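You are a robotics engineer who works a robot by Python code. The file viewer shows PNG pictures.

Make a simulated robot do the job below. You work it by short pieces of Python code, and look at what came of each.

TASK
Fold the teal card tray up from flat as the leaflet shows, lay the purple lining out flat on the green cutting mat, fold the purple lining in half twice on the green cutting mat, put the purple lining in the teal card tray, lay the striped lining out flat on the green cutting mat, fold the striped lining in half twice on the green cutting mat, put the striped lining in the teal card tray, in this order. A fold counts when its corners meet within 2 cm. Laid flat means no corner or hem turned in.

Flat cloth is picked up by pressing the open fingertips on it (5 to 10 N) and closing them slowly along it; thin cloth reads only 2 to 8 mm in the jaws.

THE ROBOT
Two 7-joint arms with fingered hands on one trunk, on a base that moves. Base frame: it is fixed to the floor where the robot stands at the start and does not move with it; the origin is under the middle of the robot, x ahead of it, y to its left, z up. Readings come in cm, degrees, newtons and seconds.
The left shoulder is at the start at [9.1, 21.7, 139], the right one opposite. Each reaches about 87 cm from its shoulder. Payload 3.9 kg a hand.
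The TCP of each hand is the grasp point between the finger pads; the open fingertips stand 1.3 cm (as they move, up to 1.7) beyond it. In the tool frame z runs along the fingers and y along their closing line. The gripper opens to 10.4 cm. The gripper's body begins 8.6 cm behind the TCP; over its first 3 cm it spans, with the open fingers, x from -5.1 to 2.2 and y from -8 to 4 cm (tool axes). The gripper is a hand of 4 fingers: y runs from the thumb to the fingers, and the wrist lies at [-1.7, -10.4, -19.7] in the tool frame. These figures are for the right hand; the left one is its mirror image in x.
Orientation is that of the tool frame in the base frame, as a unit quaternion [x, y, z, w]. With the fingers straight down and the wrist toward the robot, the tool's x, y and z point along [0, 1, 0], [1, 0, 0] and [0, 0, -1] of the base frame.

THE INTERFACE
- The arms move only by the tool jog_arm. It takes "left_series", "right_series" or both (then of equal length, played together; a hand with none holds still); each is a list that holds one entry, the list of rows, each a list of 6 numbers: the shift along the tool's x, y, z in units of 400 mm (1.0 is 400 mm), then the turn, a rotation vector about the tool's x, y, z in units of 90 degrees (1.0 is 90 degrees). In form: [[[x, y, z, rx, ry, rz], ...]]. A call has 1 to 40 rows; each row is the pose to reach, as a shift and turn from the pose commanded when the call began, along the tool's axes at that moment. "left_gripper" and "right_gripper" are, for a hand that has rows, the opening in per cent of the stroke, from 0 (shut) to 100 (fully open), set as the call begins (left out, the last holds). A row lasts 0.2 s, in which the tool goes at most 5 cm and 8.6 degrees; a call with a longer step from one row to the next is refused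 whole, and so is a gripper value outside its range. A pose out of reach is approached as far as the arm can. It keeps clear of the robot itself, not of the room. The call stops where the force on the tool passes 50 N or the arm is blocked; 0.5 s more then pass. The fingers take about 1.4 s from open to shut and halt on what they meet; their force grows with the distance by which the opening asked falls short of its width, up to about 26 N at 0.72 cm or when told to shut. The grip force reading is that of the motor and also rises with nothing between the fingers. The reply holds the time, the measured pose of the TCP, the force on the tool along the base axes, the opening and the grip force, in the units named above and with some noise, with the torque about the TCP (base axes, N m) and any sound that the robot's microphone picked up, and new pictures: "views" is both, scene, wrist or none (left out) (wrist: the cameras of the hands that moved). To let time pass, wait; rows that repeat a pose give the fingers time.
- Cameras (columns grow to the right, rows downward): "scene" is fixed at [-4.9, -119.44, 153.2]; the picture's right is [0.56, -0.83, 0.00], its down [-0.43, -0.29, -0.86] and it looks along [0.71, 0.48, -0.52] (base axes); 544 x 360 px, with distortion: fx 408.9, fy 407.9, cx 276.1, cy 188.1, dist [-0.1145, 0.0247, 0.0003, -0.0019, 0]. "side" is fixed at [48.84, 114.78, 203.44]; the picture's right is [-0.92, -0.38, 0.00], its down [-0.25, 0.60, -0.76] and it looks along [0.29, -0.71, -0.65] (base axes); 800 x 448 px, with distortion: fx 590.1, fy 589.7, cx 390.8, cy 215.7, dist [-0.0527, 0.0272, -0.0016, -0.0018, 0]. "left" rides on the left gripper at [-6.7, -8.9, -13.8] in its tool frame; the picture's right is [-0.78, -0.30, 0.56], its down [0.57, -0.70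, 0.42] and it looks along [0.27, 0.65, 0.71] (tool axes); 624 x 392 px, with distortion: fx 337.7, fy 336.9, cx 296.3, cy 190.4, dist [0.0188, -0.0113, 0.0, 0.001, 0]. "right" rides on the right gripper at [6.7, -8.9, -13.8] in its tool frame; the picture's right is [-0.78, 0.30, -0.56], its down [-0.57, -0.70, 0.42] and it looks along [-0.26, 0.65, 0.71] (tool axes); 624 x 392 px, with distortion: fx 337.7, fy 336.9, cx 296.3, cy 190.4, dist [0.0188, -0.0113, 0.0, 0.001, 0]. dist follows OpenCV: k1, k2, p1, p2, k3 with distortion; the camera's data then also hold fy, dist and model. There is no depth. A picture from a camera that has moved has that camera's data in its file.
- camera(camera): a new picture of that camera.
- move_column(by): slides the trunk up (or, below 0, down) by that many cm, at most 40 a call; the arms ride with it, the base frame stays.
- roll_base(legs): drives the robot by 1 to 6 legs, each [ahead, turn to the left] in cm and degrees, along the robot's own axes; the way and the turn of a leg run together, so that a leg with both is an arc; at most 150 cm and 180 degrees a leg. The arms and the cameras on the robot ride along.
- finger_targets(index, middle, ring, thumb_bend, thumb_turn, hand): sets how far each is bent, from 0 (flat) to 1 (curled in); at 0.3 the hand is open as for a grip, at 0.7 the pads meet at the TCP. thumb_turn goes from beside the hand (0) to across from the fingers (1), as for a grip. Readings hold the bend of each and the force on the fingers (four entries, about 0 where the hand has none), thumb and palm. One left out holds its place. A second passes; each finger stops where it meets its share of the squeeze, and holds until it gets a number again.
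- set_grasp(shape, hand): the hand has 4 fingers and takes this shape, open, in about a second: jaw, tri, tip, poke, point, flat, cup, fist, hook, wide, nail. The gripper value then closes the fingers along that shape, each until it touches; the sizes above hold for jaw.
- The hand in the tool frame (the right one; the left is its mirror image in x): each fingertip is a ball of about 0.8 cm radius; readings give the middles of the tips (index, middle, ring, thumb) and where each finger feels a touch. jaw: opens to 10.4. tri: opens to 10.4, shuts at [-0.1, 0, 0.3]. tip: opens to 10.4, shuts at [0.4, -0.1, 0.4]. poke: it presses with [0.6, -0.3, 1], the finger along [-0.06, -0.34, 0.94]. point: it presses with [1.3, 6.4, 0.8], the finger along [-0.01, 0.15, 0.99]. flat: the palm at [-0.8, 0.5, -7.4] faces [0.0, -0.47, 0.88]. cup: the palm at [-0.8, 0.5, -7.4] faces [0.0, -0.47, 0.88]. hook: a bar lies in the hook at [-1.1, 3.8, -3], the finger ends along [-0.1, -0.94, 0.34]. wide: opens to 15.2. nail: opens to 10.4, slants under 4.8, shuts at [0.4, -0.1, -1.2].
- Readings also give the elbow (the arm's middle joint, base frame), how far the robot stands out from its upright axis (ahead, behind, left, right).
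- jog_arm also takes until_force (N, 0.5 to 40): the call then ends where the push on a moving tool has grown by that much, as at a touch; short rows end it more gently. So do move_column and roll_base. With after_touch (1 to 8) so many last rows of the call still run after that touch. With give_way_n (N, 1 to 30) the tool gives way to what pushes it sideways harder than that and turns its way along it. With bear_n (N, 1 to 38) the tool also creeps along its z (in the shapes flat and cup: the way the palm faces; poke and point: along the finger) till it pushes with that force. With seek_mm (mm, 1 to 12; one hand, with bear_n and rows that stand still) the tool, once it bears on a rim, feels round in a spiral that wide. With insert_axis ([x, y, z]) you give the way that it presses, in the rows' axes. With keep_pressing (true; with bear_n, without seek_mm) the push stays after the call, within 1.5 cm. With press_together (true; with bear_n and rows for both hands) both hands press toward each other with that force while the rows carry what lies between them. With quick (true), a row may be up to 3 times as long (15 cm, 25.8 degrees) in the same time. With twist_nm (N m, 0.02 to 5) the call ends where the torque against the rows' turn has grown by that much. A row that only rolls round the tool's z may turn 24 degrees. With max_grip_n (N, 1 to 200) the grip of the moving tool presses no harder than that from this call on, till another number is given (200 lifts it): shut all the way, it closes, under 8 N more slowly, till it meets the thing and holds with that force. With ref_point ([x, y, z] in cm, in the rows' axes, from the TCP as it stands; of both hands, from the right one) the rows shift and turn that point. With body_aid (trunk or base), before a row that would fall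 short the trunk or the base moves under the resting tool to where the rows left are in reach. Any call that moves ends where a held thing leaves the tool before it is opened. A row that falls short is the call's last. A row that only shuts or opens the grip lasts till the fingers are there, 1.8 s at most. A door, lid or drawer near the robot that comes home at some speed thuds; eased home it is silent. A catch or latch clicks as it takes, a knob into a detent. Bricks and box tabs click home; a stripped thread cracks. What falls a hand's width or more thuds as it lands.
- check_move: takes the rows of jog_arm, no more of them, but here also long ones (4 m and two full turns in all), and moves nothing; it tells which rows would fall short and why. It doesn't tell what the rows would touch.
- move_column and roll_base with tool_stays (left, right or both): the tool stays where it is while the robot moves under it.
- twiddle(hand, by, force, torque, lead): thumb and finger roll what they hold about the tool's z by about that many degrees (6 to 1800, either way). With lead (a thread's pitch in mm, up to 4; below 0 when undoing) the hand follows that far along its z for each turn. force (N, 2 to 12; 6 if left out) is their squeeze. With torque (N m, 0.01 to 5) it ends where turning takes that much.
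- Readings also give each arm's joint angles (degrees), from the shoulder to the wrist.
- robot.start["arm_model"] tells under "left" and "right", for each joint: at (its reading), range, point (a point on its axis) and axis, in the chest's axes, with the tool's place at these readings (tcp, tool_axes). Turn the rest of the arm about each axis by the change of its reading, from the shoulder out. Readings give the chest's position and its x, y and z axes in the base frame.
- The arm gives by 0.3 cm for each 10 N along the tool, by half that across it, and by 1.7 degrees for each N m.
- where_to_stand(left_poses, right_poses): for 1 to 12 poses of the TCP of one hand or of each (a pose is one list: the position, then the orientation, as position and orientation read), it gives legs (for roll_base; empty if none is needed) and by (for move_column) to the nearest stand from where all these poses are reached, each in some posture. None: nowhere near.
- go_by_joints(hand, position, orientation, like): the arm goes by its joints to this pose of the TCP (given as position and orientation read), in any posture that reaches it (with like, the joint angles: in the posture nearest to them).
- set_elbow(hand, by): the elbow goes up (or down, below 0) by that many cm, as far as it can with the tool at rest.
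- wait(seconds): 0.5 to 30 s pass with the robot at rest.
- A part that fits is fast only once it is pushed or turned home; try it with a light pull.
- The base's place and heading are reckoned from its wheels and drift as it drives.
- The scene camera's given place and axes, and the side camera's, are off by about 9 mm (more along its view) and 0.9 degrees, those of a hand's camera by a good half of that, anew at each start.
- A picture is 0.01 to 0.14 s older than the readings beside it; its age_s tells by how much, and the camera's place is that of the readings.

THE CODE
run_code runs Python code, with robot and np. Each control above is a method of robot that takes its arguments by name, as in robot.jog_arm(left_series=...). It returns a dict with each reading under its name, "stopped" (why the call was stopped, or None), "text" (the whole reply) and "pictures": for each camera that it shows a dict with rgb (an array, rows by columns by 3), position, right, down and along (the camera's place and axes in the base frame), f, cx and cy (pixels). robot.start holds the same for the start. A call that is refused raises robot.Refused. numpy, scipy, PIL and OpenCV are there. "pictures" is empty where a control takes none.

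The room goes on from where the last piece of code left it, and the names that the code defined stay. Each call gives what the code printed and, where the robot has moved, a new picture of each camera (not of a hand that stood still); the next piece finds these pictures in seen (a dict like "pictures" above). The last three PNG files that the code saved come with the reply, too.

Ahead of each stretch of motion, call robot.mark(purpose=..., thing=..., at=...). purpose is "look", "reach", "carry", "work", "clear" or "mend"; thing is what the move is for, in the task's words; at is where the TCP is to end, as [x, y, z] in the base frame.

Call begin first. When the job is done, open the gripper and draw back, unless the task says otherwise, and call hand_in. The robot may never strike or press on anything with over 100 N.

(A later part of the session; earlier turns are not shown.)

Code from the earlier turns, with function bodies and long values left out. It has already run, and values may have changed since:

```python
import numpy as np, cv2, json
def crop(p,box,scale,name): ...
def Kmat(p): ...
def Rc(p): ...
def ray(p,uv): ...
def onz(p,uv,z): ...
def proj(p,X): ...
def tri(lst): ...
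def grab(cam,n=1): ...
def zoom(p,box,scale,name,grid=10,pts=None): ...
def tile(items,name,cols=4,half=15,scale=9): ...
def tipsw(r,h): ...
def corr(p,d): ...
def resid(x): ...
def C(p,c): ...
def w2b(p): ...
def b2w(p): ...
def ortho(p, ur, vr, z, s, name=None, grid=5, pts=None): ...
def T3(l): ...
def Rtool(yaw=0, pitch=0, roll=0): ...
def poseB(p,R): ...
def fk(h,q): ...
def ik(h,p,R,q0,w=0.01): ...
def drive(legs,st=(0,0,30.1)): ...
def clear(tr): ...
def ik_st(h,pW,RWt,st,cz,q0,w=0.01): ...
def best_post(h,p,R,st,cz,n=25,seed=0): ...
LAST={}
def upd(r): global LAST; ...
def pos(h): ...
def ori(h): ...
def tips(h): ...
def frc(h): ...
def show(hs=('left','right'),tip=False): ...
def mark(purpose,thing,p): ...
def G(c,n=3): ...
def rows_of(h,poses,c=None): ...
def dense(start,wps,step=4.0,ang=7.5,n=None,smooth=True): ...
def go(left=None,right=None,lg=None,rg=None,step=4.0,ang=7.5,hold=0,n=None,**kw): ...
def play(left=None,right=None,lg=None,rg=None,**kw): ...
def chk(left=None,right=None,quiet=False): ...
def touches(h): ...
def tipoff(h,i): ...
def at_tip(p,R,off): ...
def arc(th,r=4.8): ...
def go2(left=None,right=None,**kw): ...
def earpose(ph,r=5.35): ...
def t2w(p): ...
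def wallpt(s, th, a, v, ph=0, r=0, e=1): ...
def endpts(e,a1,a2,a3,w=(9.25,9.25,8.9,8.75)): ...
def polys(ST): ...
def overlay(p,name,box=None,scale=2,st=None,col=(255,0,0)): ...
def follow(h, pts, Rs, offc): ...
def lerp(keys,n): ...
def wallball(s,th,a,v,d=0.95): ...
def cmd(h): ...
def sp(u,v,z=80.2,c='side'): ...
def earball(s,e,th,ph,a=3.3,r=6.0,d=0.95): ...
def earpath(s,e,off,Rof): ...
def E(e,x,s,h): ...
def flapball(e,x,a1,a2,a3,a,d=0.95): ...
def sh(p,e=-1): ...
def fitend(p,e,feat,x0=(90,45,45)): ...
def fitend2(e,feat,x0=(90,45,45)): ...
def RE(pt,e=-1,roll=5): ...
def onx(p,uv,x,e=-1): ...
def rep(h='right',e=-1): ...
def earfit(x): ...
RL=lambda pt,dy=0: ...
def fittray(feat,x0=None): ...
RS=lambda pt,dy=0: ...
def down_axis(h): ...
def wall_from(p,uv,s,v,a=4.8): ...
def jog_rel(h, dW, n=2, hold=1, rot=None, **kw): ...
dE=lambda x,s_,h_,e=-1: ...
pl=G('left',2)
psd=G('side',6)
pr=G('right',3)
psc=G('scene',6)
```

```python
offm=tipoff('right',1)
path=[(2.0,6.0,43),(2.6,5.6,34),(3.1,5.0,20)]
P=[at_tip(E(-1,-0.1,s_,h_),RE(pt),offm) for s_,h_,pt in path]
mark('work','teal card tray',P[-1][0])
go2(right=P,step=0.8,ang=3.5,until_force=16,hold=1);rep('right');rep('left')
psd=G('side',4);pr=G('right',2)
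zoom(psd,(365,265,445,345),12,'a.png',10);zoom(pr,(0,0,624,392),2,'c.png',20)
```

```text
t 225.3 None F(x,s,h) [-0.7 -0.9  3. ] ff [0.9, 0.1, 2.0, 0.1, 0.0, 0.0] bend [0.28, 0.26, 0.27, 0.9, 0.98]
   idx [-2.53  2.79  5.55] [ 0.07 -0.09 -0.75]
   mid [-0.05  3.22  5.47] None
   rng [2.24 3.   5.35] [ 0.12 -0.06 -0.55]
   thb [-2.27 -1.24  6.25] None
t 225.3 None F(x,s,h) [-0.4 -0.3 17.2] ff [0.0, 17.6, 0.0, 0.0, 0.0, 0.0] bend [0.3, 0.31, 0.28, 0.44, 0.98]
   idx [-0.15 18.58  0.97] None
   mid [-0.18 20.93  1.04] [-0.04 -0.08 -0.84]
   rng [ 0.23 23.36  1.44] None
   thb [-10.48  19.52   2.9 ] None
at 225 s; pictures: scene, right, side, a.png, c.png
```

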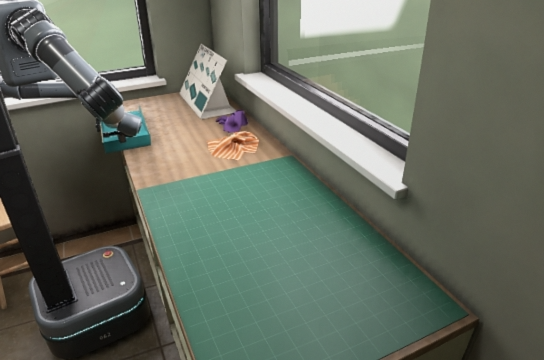

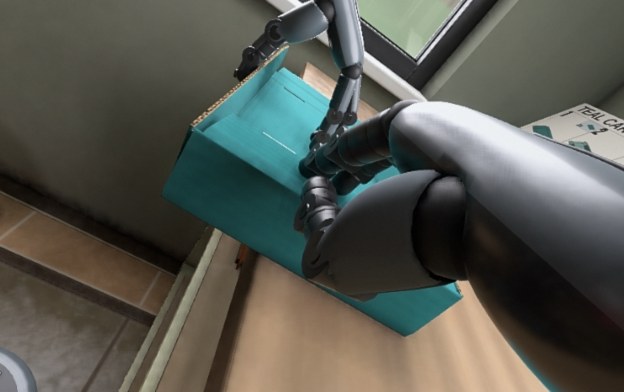

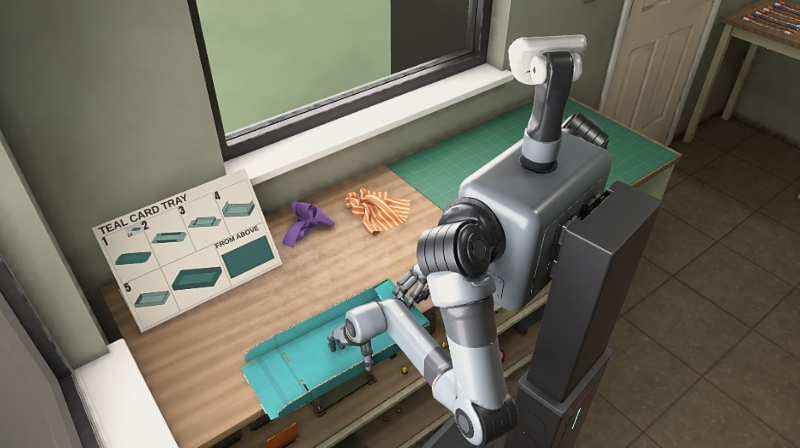

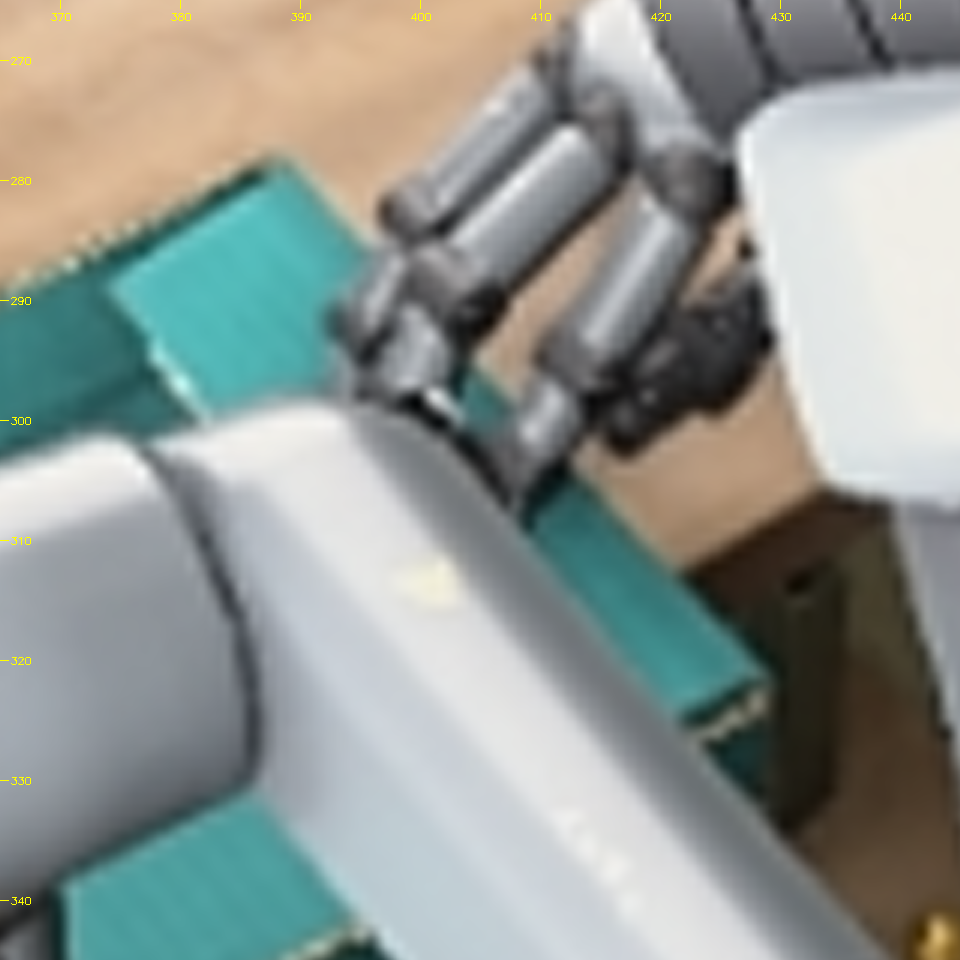

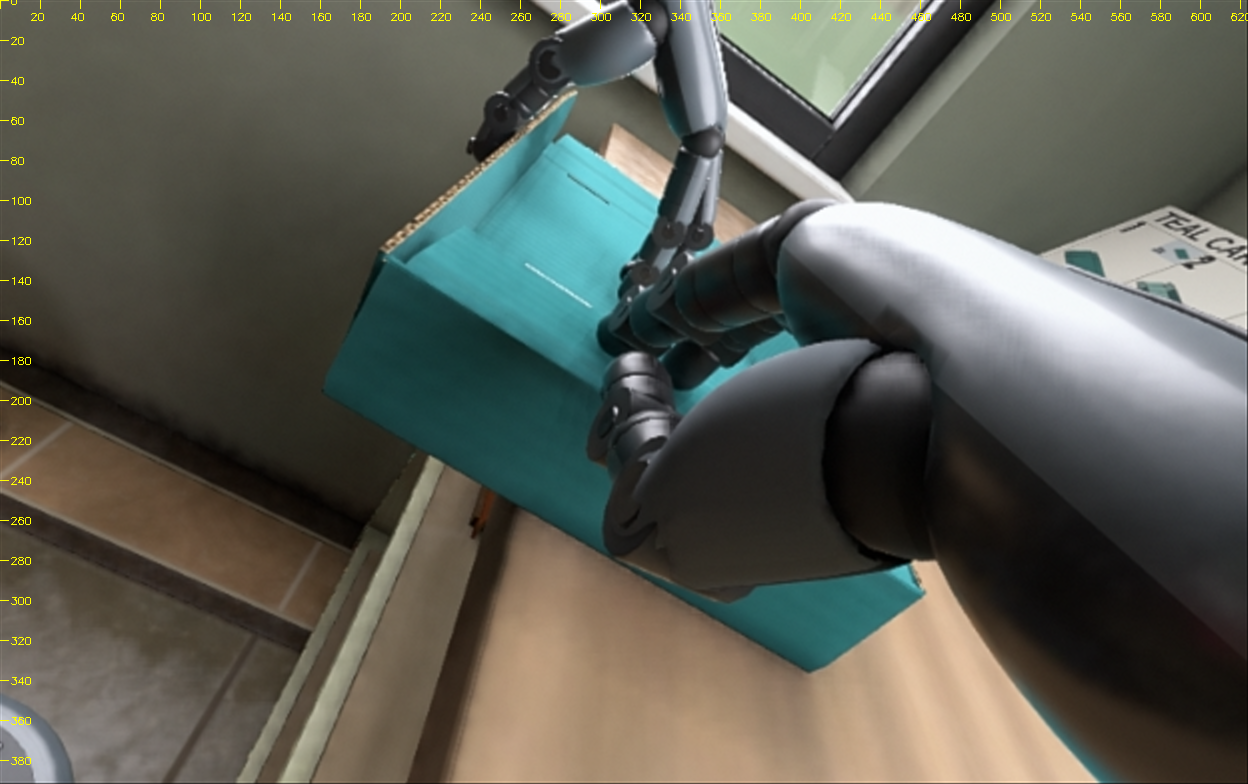

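```python
upd(robot.finger_targets(thumb_bend=0.83,hand='right'));rep('right');print(LAST['right_fingertips'])
offm=tipoff('right',1);oth=tipoff('right',3)
def pose_thumb(s_th,hm,pt,x=-0.1):
    p,R=at_tip(E(-1,x,3.5,hm),RE(pt),offm);d=s_th-sh(p+R.apply(oth))[1]
    d=min(d,0.45);return (p+dE(0,d,0),R)
P=[pose_thumb(-1.3,4.4,12),pose_thumb(-1.2,3.1,3)]
for p_,R_ in P: print(sh(p_+R_.apply(offm)),sh(p_+R_.apply(oth)))
go2(right=P,step=0.6,ang=3.5,until_force=16,hold=1);rep('right');rep('left')
psd=G('side',4);pr=G('right',2)
zoom(psd,(365,265,445,345),12,'a.png',10);zoom(pr,(0,0,624,392),2,'c.png',20)
```

```text
t 226.7 None F(x,s,h) [-0.6  0.1  3.9] ff [0.1, 3.1, 0.7, 0.0, 0.1, 0.0] bend [0.28, 0.28, 0.28, 0.83, 0.98]
   idx [-2.46  3.02  5.38] None
   mid [-0.13  3.17  5.02] [ 0.08  0.03 -0.51]
   rng [2.23 3.11 5.22] [ 0.09 -0.11 -0.65]
   thb [-2.16 -1.96  4.53] None
[[1.26, 6.35, 0.11], [-1.1, 6.37, 0.3], [-3.43, 6.38, -0.11], [1.03, 1.38, -0.83]]
[-0.1   3.85  4.4 ] [-2.12 -1.3   4.65]
[-0.1   3.85  3.1 ] [-2.12 -1.2   4.15]
t 228.8 None F(x,s,h) [0.3 1.  4.8] ff [2.2, 0.6, 1.6, 0.1, 0.0, 0.0] bend [0.28, 0.27, 0.27, 0.83, 0.98]
   idx [-2.39  3.7   3.74] [ 0.05 -0.44 -0.54]
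   mid [-0.06  4.01  3.62] [ 0.11 -0.33 -0.63]
   rng [2.34 3.9  3.59] [ 0.14 -0.36 -0.42]
   thb [-2.02 -1.18  4.44] None
t 228.8 None F(x,s,h) [-0.9 -1.3 18.4] ff [0.0, 17.5, 0.0, 0.1, 0.1, 0.0] bend [0.3, 0.31, 0.28, 0.44, 0.98]
   idx [-0.16 18.57  0.96] None
   mid [-0.19 20.92  1.03] [ 0.02 -0.05 -0.77]
   rng [ 0.22 23.35  1.43] None
   thb [-10.49  19.52   2.89] None
at 229 s; pictures: scene, right, side, a.png, c.png
```

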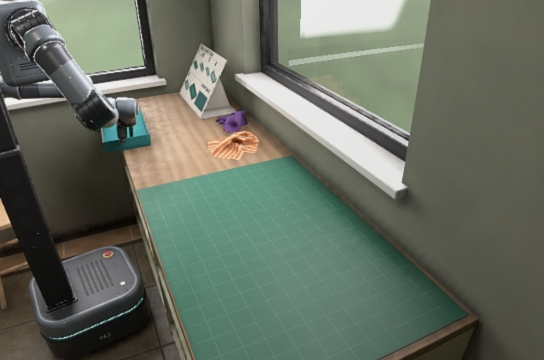

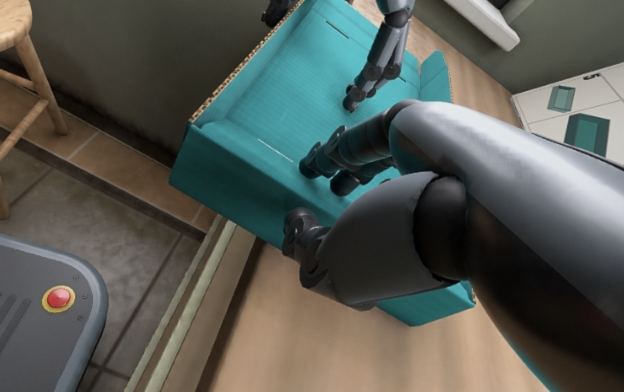

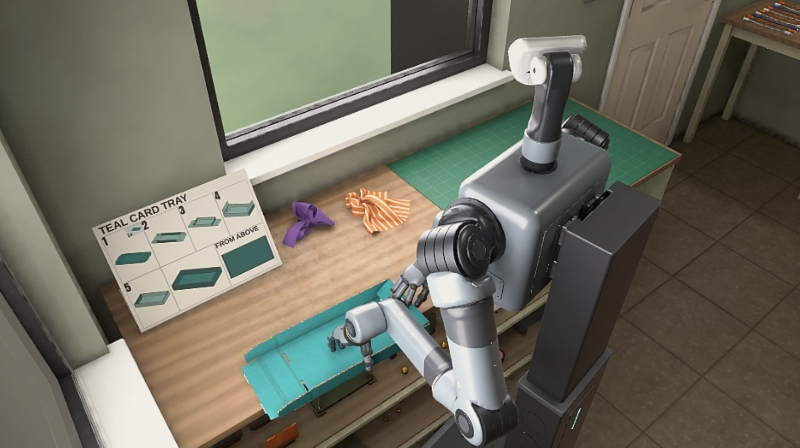

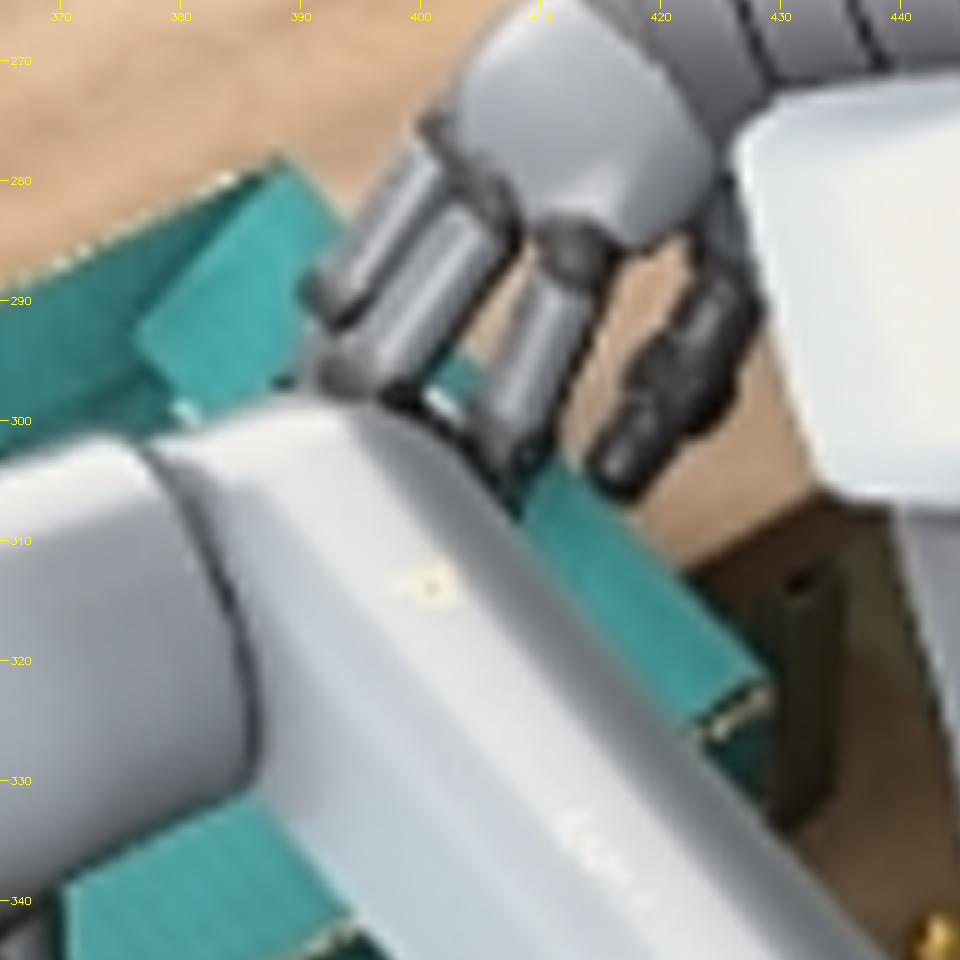

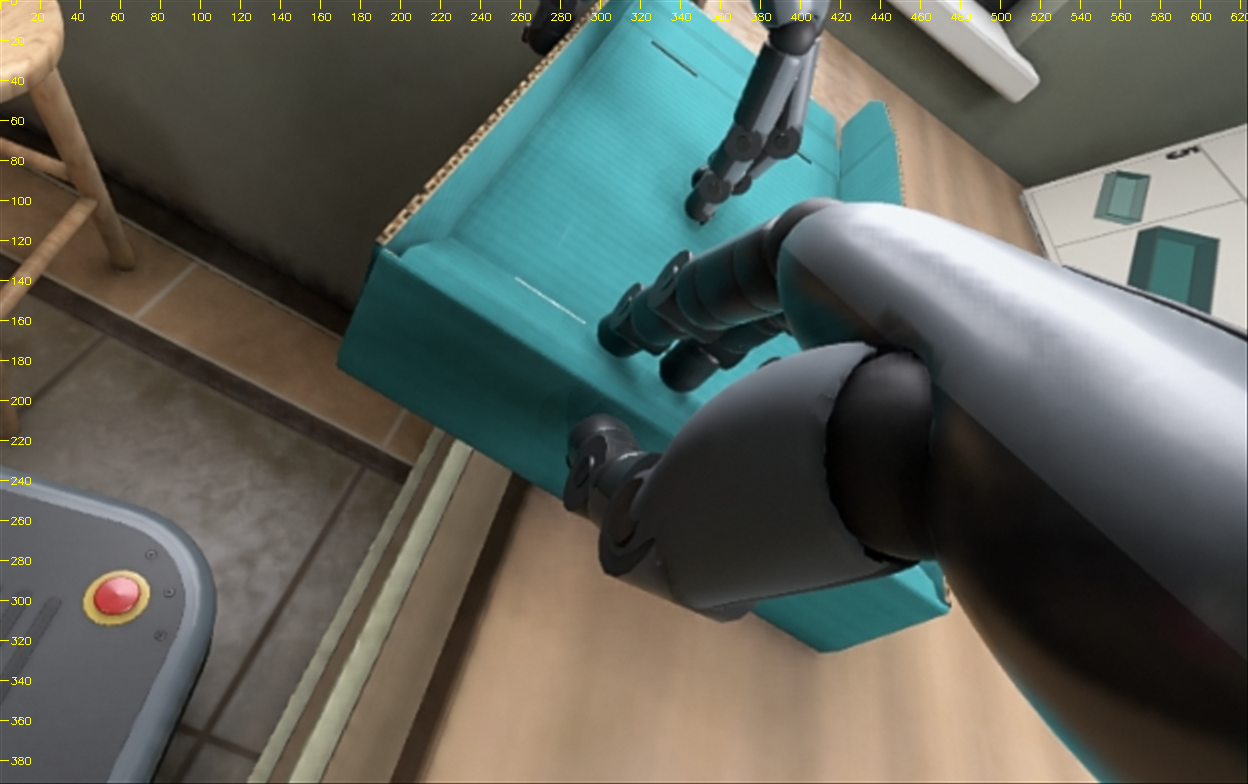

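```python
jog_rel('right',dE(0,-0.05,-0.65),2,0);rep('right')
r=upd(robot.finger_targets(index=0.56,middle=0.56,ring=0.56,hand='right'));rep('right');rep('left')
print([l for l in r['text'].split('\n') if not l.startswith(('left_','right_'))])
psd=G('side',4);pr=G('right',2)
zoom(psd,(365,265,445,345),12,'a.png',10);zoom(pr,(0,0,624,392),2,'c.png',20)
```

```text
t 229.7 None F(x,s,h) [-0.8  0.3  3.6] ff [0.5, 1.7, 1.1, 0.1, 0.0, 0.1] bend [0.27, 0.27, 0.27, 0.83, 0.98]
   idx [-2.57  3.87  3.16] [ 0.05 -0.46 -0.55]
   mid [-0.2   4.18  2.71] [ 0.09 -0.5  -0.38]
   rng [2.21 3.98 2.95] [ 0.13 -0.44 -0.41]
   thb [-2.16 -1.1   3.78] None
t 231.2 None F(x,s,h) [-0.8 10.3 -0.1] ff [6.3, 7.3, 0.0, 0.1, 5.0, 0.0] bend [0.41, 0.43, 0.37, 0.83, 0.98]
   idx [-2.45  2.25  2.52] [ 0.01 -0.49 -0.31]
   mid [-0.17  2.2   2.47] [-0.02 -0.43 -0.25]
   rng [2.14 2.98 2.54] None
   thb [-2.11 -0.97  3.58] [ 0.    0.76 -0.03]
t 231.2 None F(x,s,h) [-1.  -3.  18.8] ff [0.0, 18.5, 0.1, 0.1, 0.0, 0.0] bend [0.3, 0.31, 0.28, 0.44, 0.98]
   idx [-0.18 18.51  1.01] None
   mid [-0.2  20.86  1.07] [ 0.    0.01 -0.88]
   rng [ 0.23 23.29  1.46] None
   thb [-10.51  19.52   2.91] None
['time_s: 231.2', 'trunk travel left (down, up): [-79.2, 14.8]', 'robot x, y, heading: [53.94, 26.98, -20.4]', 'stands out: [39.6, 23.5, 35.5, 47.5]', 'chest position: [54.3, 26.89, 133.86]', 'chest axes: [[0.9354, -0.3535, 0.0013], [0.3535, 0.9354, -0.0002], [-0.0012, 0.0006, 1.0]]']
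at 231 s; pictures: scene, right, side, a.png, c.png
```

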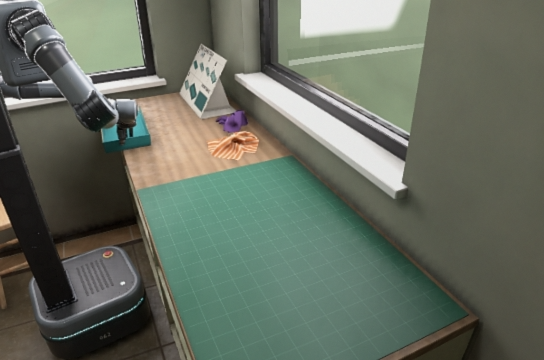

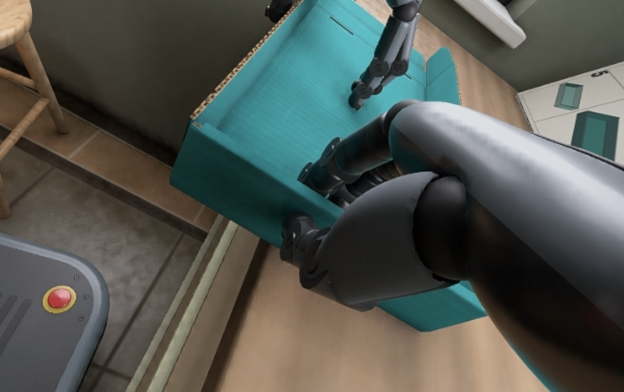

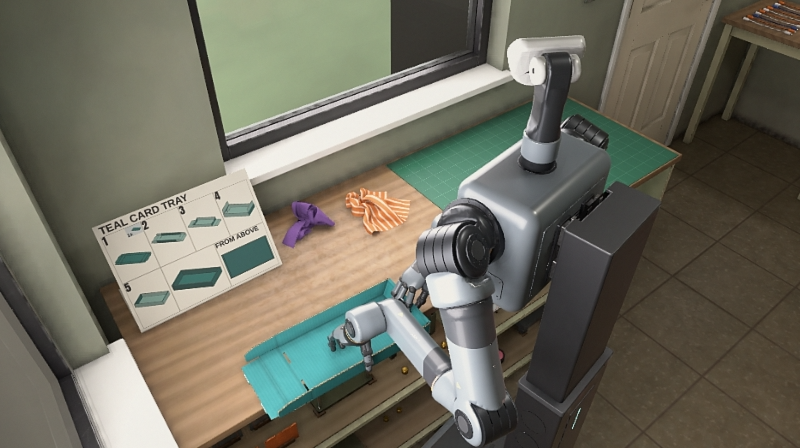

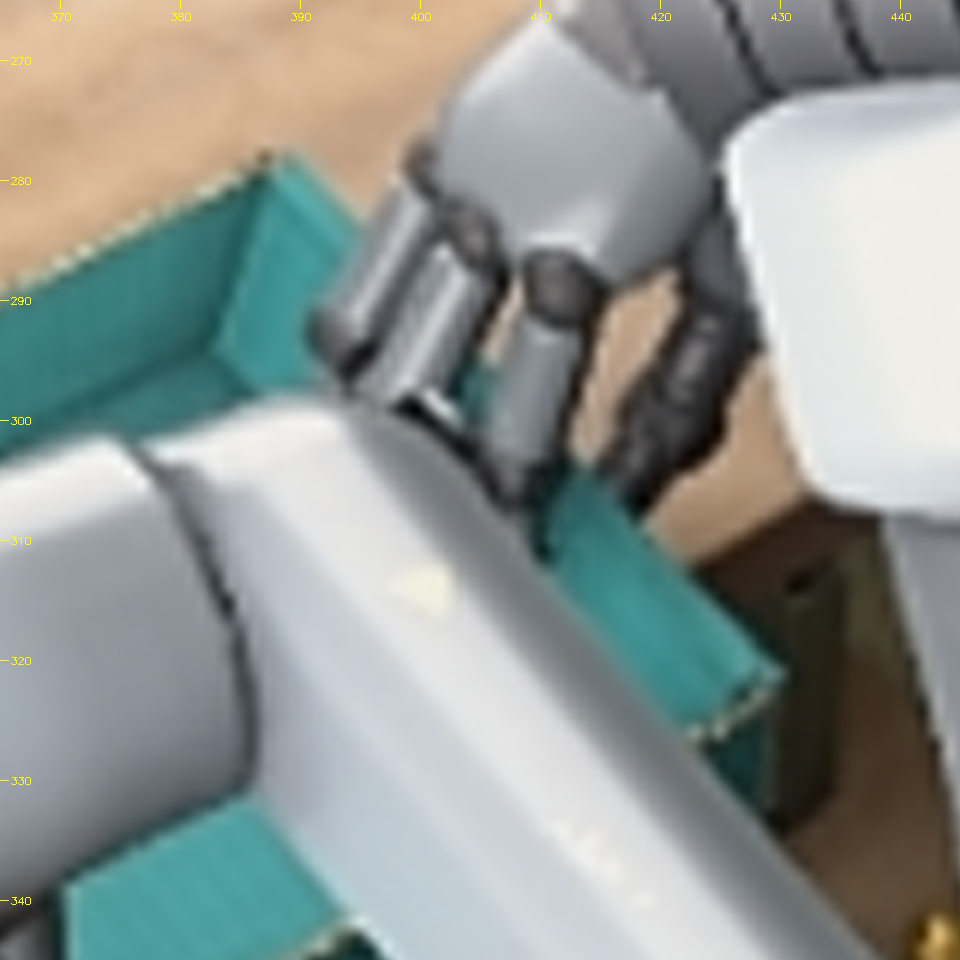

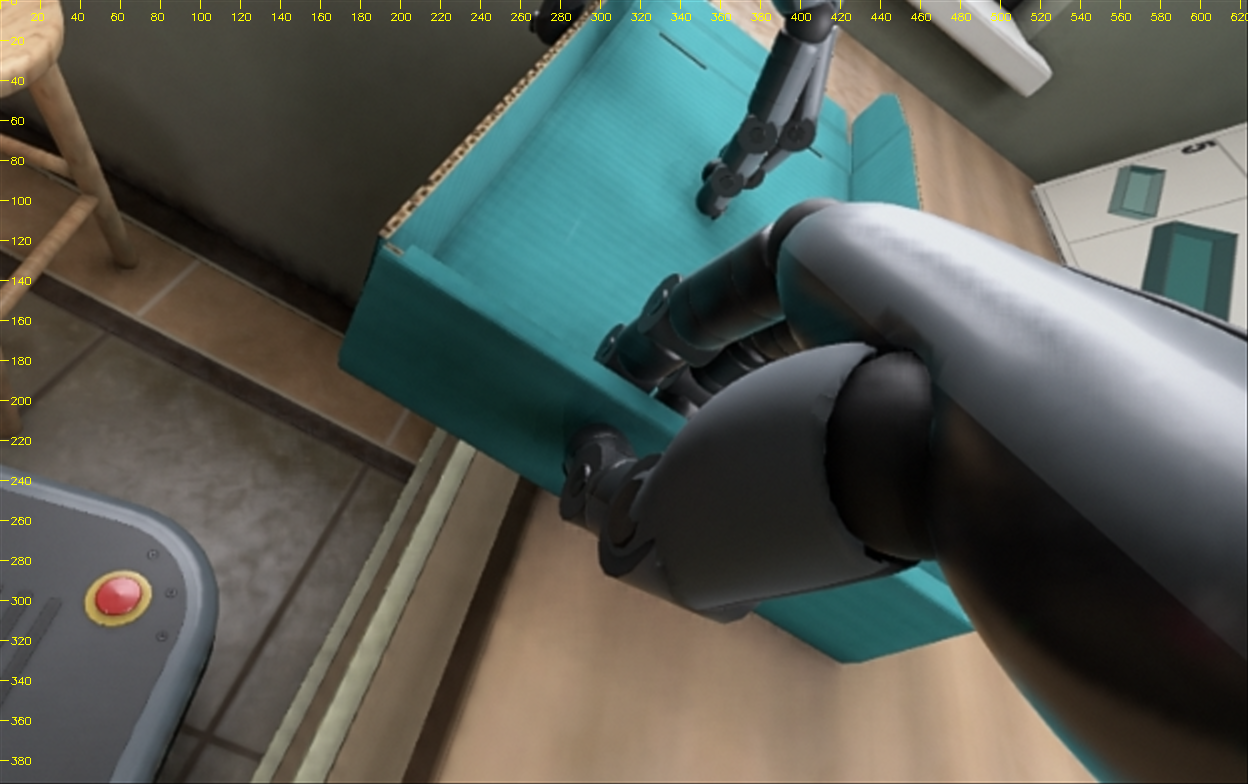

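```python
def snd(r): return [l for l in r['text'].split('\n') if not l.startswith(('left_','right_','time_s','trunk travel','robot x','stands out','chest ','left joints allow','right joints allow'))]
jog_rel('right',dE(0,0.15,0.2),1,0,max_grip_n=200);rep('right')
r=upd(robot.finger_targets(index=0.6,middle=0.6,ring=0.6,hand='right'));print(snd(r));rep('right');rep('left')
psd=G('side',4);pr=G('right',2)
zoom(psd,(365,265,445,345),12,'a.png',10);zoom(pr,(0,0,624,392),2,'c.png',20)
```

```text
t 231.9 None F(x,s,h) [ 0.   9.3 -2.7] ff [7.7, 8.5, 0.0, 0.0, 8.7, 0.0] bend [0.41, 0.43, 0.37, 0.83, 0.98]
   idx [-2.45  2.21  2.51] [ 0.03 -0.5  -0.22]
   mid [-0.16  2.16  2.45] [-0.02 -0.49 -0.26]
   rng [2.14 2.95 2.52] None
   thb [-2.18 -0.96  3.73] [ 0.1   0.65 -0.04]
[]
t 232.9 None F(x,s,h) [ 1.2 10.7 -0.9] ff [1.4, 6.6, 7.4, 0.1, 5.9, 0.0] bend [0.42, 0.44, 0.44, 0.81, 0.98]
   idx [-2.36  2.29  2.63] [ 0.02 -0.68 -0.23]
   mid [-0.14  2.27  2.44] [-0.06 -0.6  -0.16]
   rng [2.07 2.24 2.58] [ 0.05 -0.58 -0.33]
   thb [-2.   -0.93  3.74] [0.   0.75 0.04]
t 232.9 None F(x,s,h) [-2.1 -3.9 19.3] ff [0.0, 18.9, 0.0, 0.1, 0.0, 0.0] bend [0.3, 0.31, 0.28, 0.44, 0.98]
   idx [-0.17 18.47  1.  ] None
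   mid [-0.18 20.82  1.06] [-0.03 -0.01 -0.8 ]
   rng [ 0.24 23.25  1.45] None
   thb [-10.5   19.52   2.92] None
at 233 s; pictures: scene, side, a.png, c.png
```

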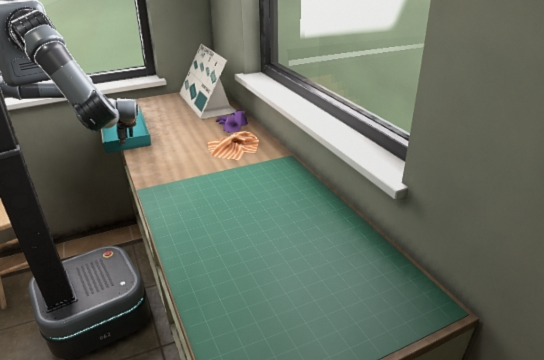

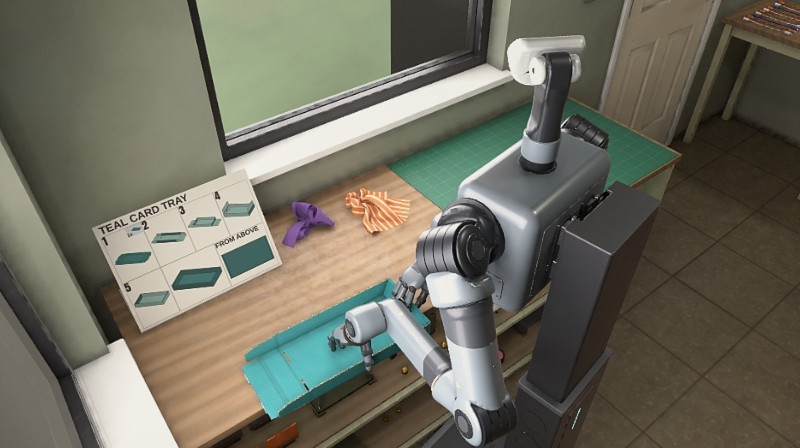

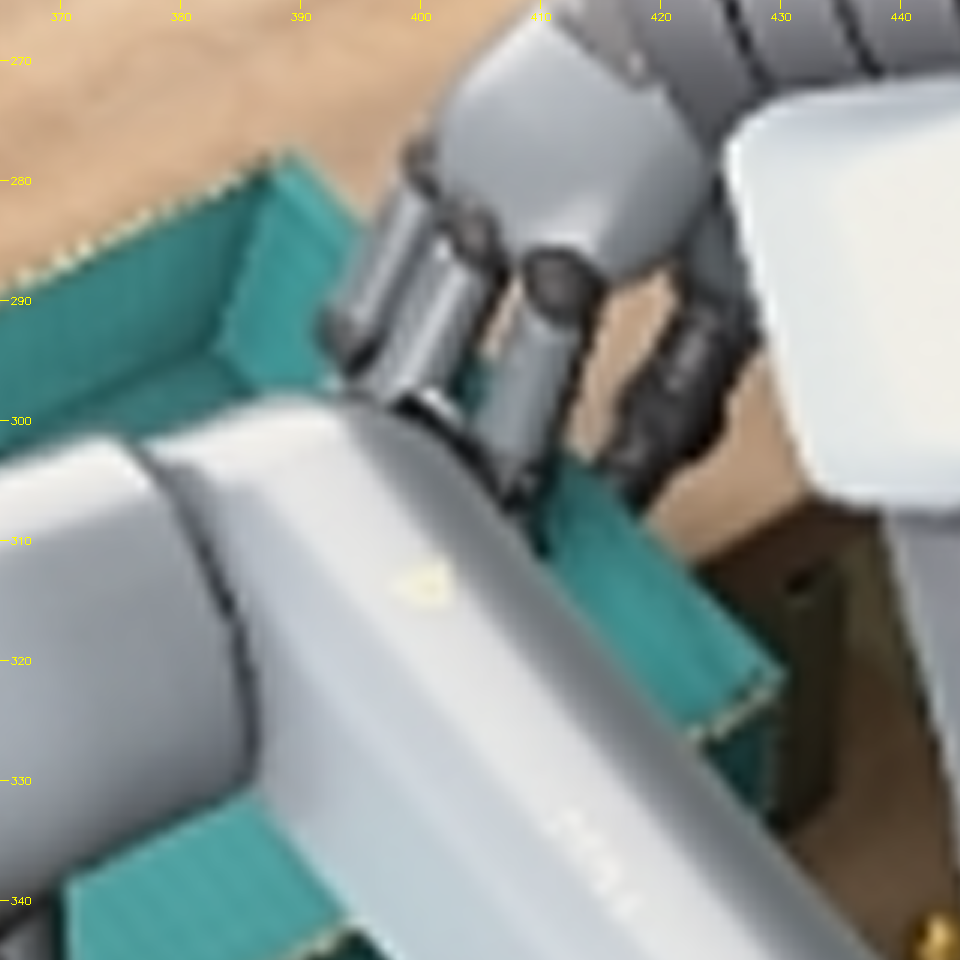

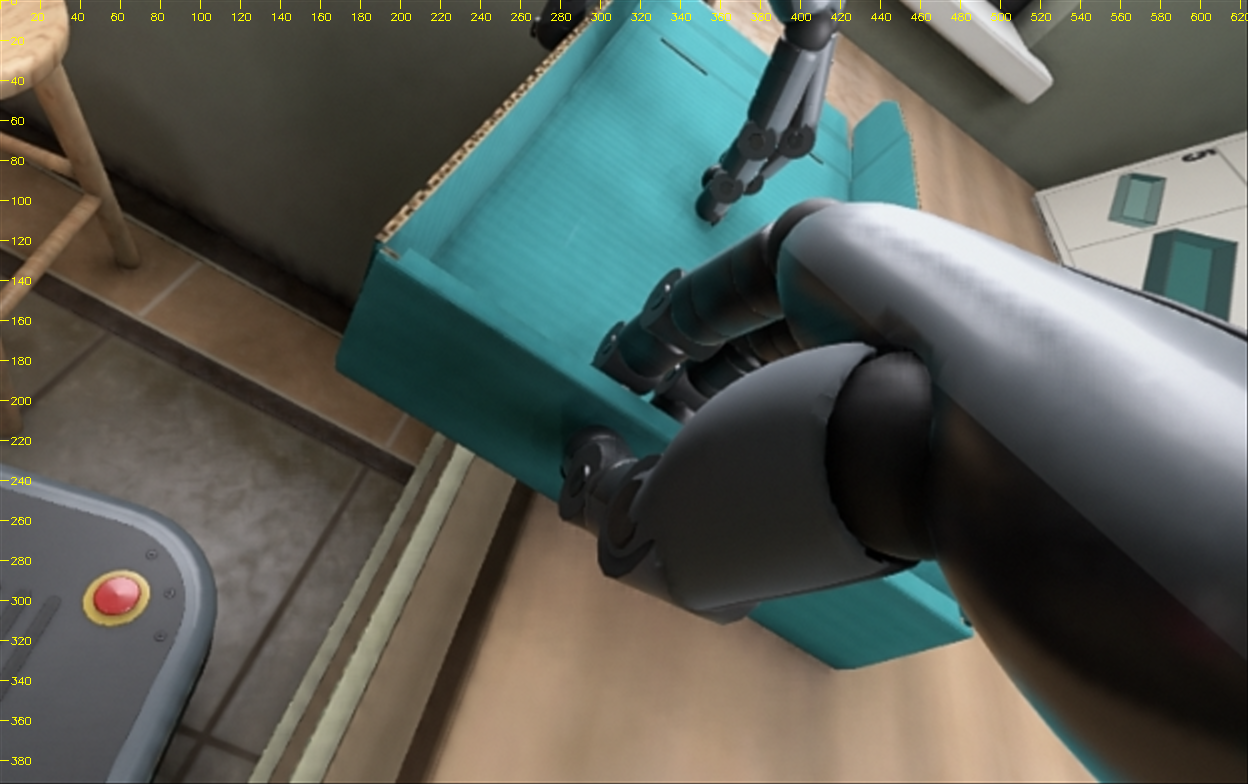

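```python
print(sh(pos('right')),sh(cmd('right')[0]))
pT=E(-1,-1.0,0.3,2.2)
mark('work','teal card tray',pT)
r=go(right=[(pT,RE(0,roll=3))],n=5,hold=5,rg=0);rep('right');rep('left');print(LAST['right_opening'],LAST['right_grip_force'],LAST['right_shape'])
psd=G('side',4);pr=G('right',2)
zoom(psd,(365,265,445,345),12,'a.png',10);zoom(pr,(0,0,624,392),2,'c.png',20)
```

```text
[-1.16 -1.97  2.85] [-1.18 -2.14  2.88]
t 235.4 None F(x,s,h) [ -2.2 -14.4  16.3] ff [5.0, 3.5, 0.0, 0.1, 22.7, 0.0] bend [0.5, 0.51, 0.47, 0.75, 1.0]
   idx [-2.11  2.8   2.22] [ 0.06 -0.42 -0.22]
   mid [-0.02  2.82  2.3 ] [ 0.09 -0.45 -0.15]
   rng [2.25 3.29 2.54] None
   thb [-1.17 -0.29  2.87] [0.05 0.51 0.06]
t 235.4 None F(x,s,h) [-0.   4.7 16.2] ff [0.0, 16.1, 0.0, 0.0, 0.0, 0.0] bend [0.3, 0.3, 0.28, 0.44, 0.98]
   idx [-0.24 18.88  1.  ] None
   mid [-0.09 21.2   1.1 ] [ 0.08 -0.32 -0.76]
   rng [ 0.09 23.66  1.52] None
   thb [-10.59  19.72   2.94] None
3.1 25.6 jaw
at 235 s; pictures: scene, right, side, a.png, c.png
```

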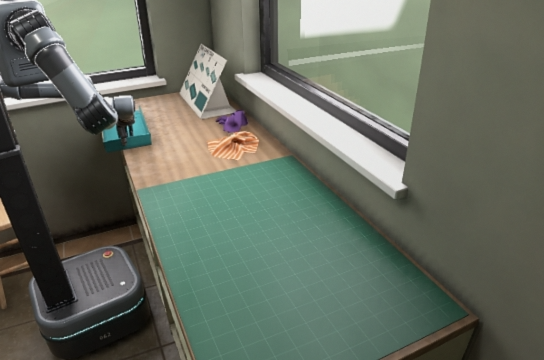

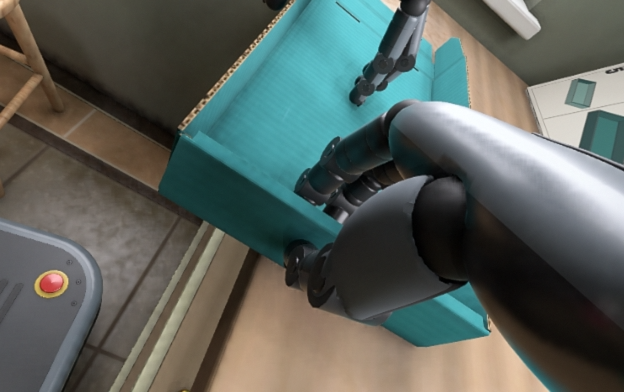

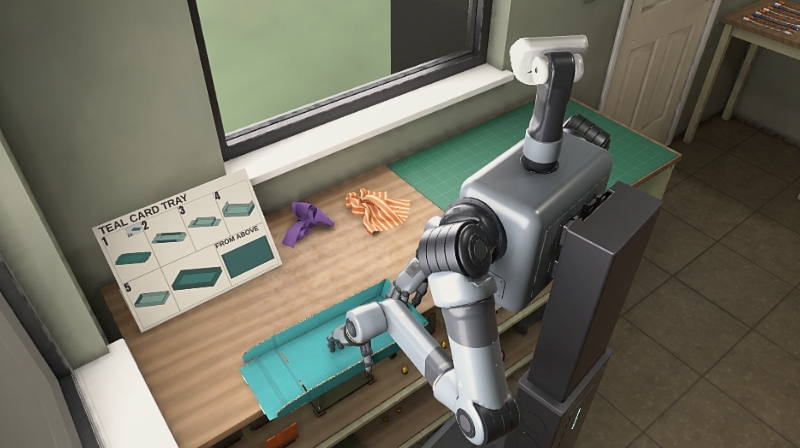

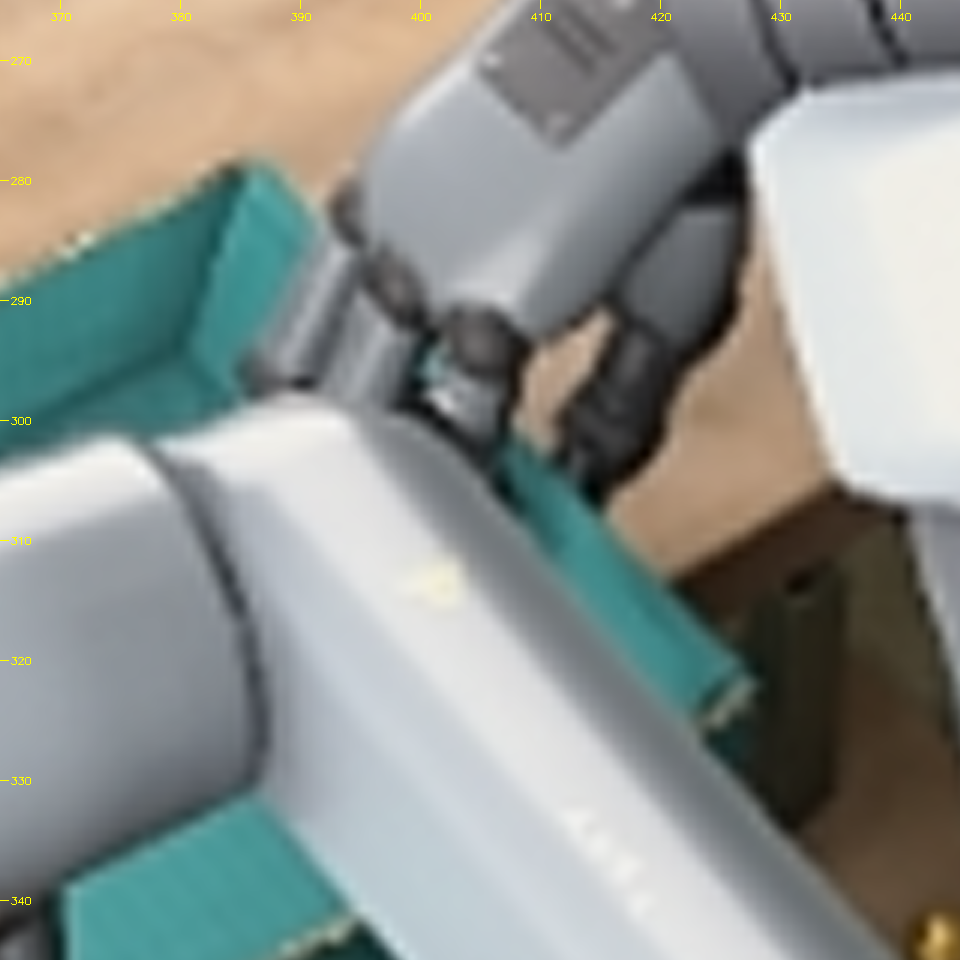

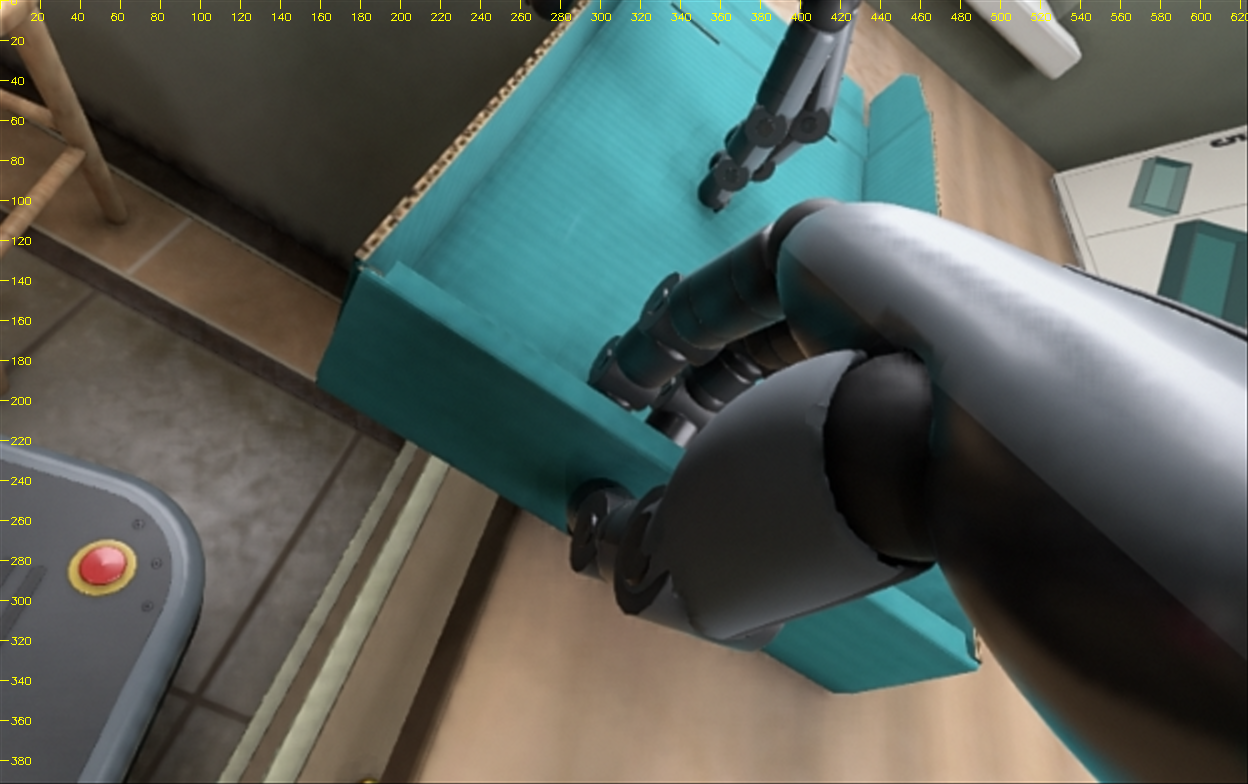

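```python
r=jog_rel('right',dE(0,-0.6,0.7),3,3);rep('right');rep('left');print(LAST['right_opening'],LAST['right_grip_force'],LAST['right_shape'])
psd=G('side',4);pr=G('right',2)
zoom(psd,(365,265,445,345),12,'a.png',10);zoom(pr,(140,90,340,250),6,'c.png',20)
```

```text
t 236.9 None F(x,s,h) [-2.  -3.9  3.6] ff [6.5, 7.0, 1.9, 0.0, 20.7, 0.0] bend [0.5, 0.51, 0.51, 0.78, 1.0]
   idx [-2.09  2.56  2.35] [ 0.03 -0.45 -0.04]
   mid [0.02 2.62 2.34] [-0.01 -0.51 -0.1 ]
   rng [2.07 2.51 2.6 ] [ 0.   -0.51 -0.15]
   thb [-1.17 -0.33  2.86] [ 0.03  0.66 -0.02]
t 236.9 None F(x,s,h) [-1.   3.8 16.4] ff [0.0, 17.0, 0.1, 0.0, 0.0, 0.0] bend [0.3, 0.3, 0.28, 0.44, 0.98]
   idx [-0.19 18.96  0.8 ] None
   mid [-0.03 21.28  0.88] [-0.1  -0.22 -0.82]
   rng [ 0.16 23.74  1.27] None
   thb [-10.53  19.83   2.75] None
2.41 25.8 jaw
at 238 s; pictures: scene, right, side, a.png, c.png
```

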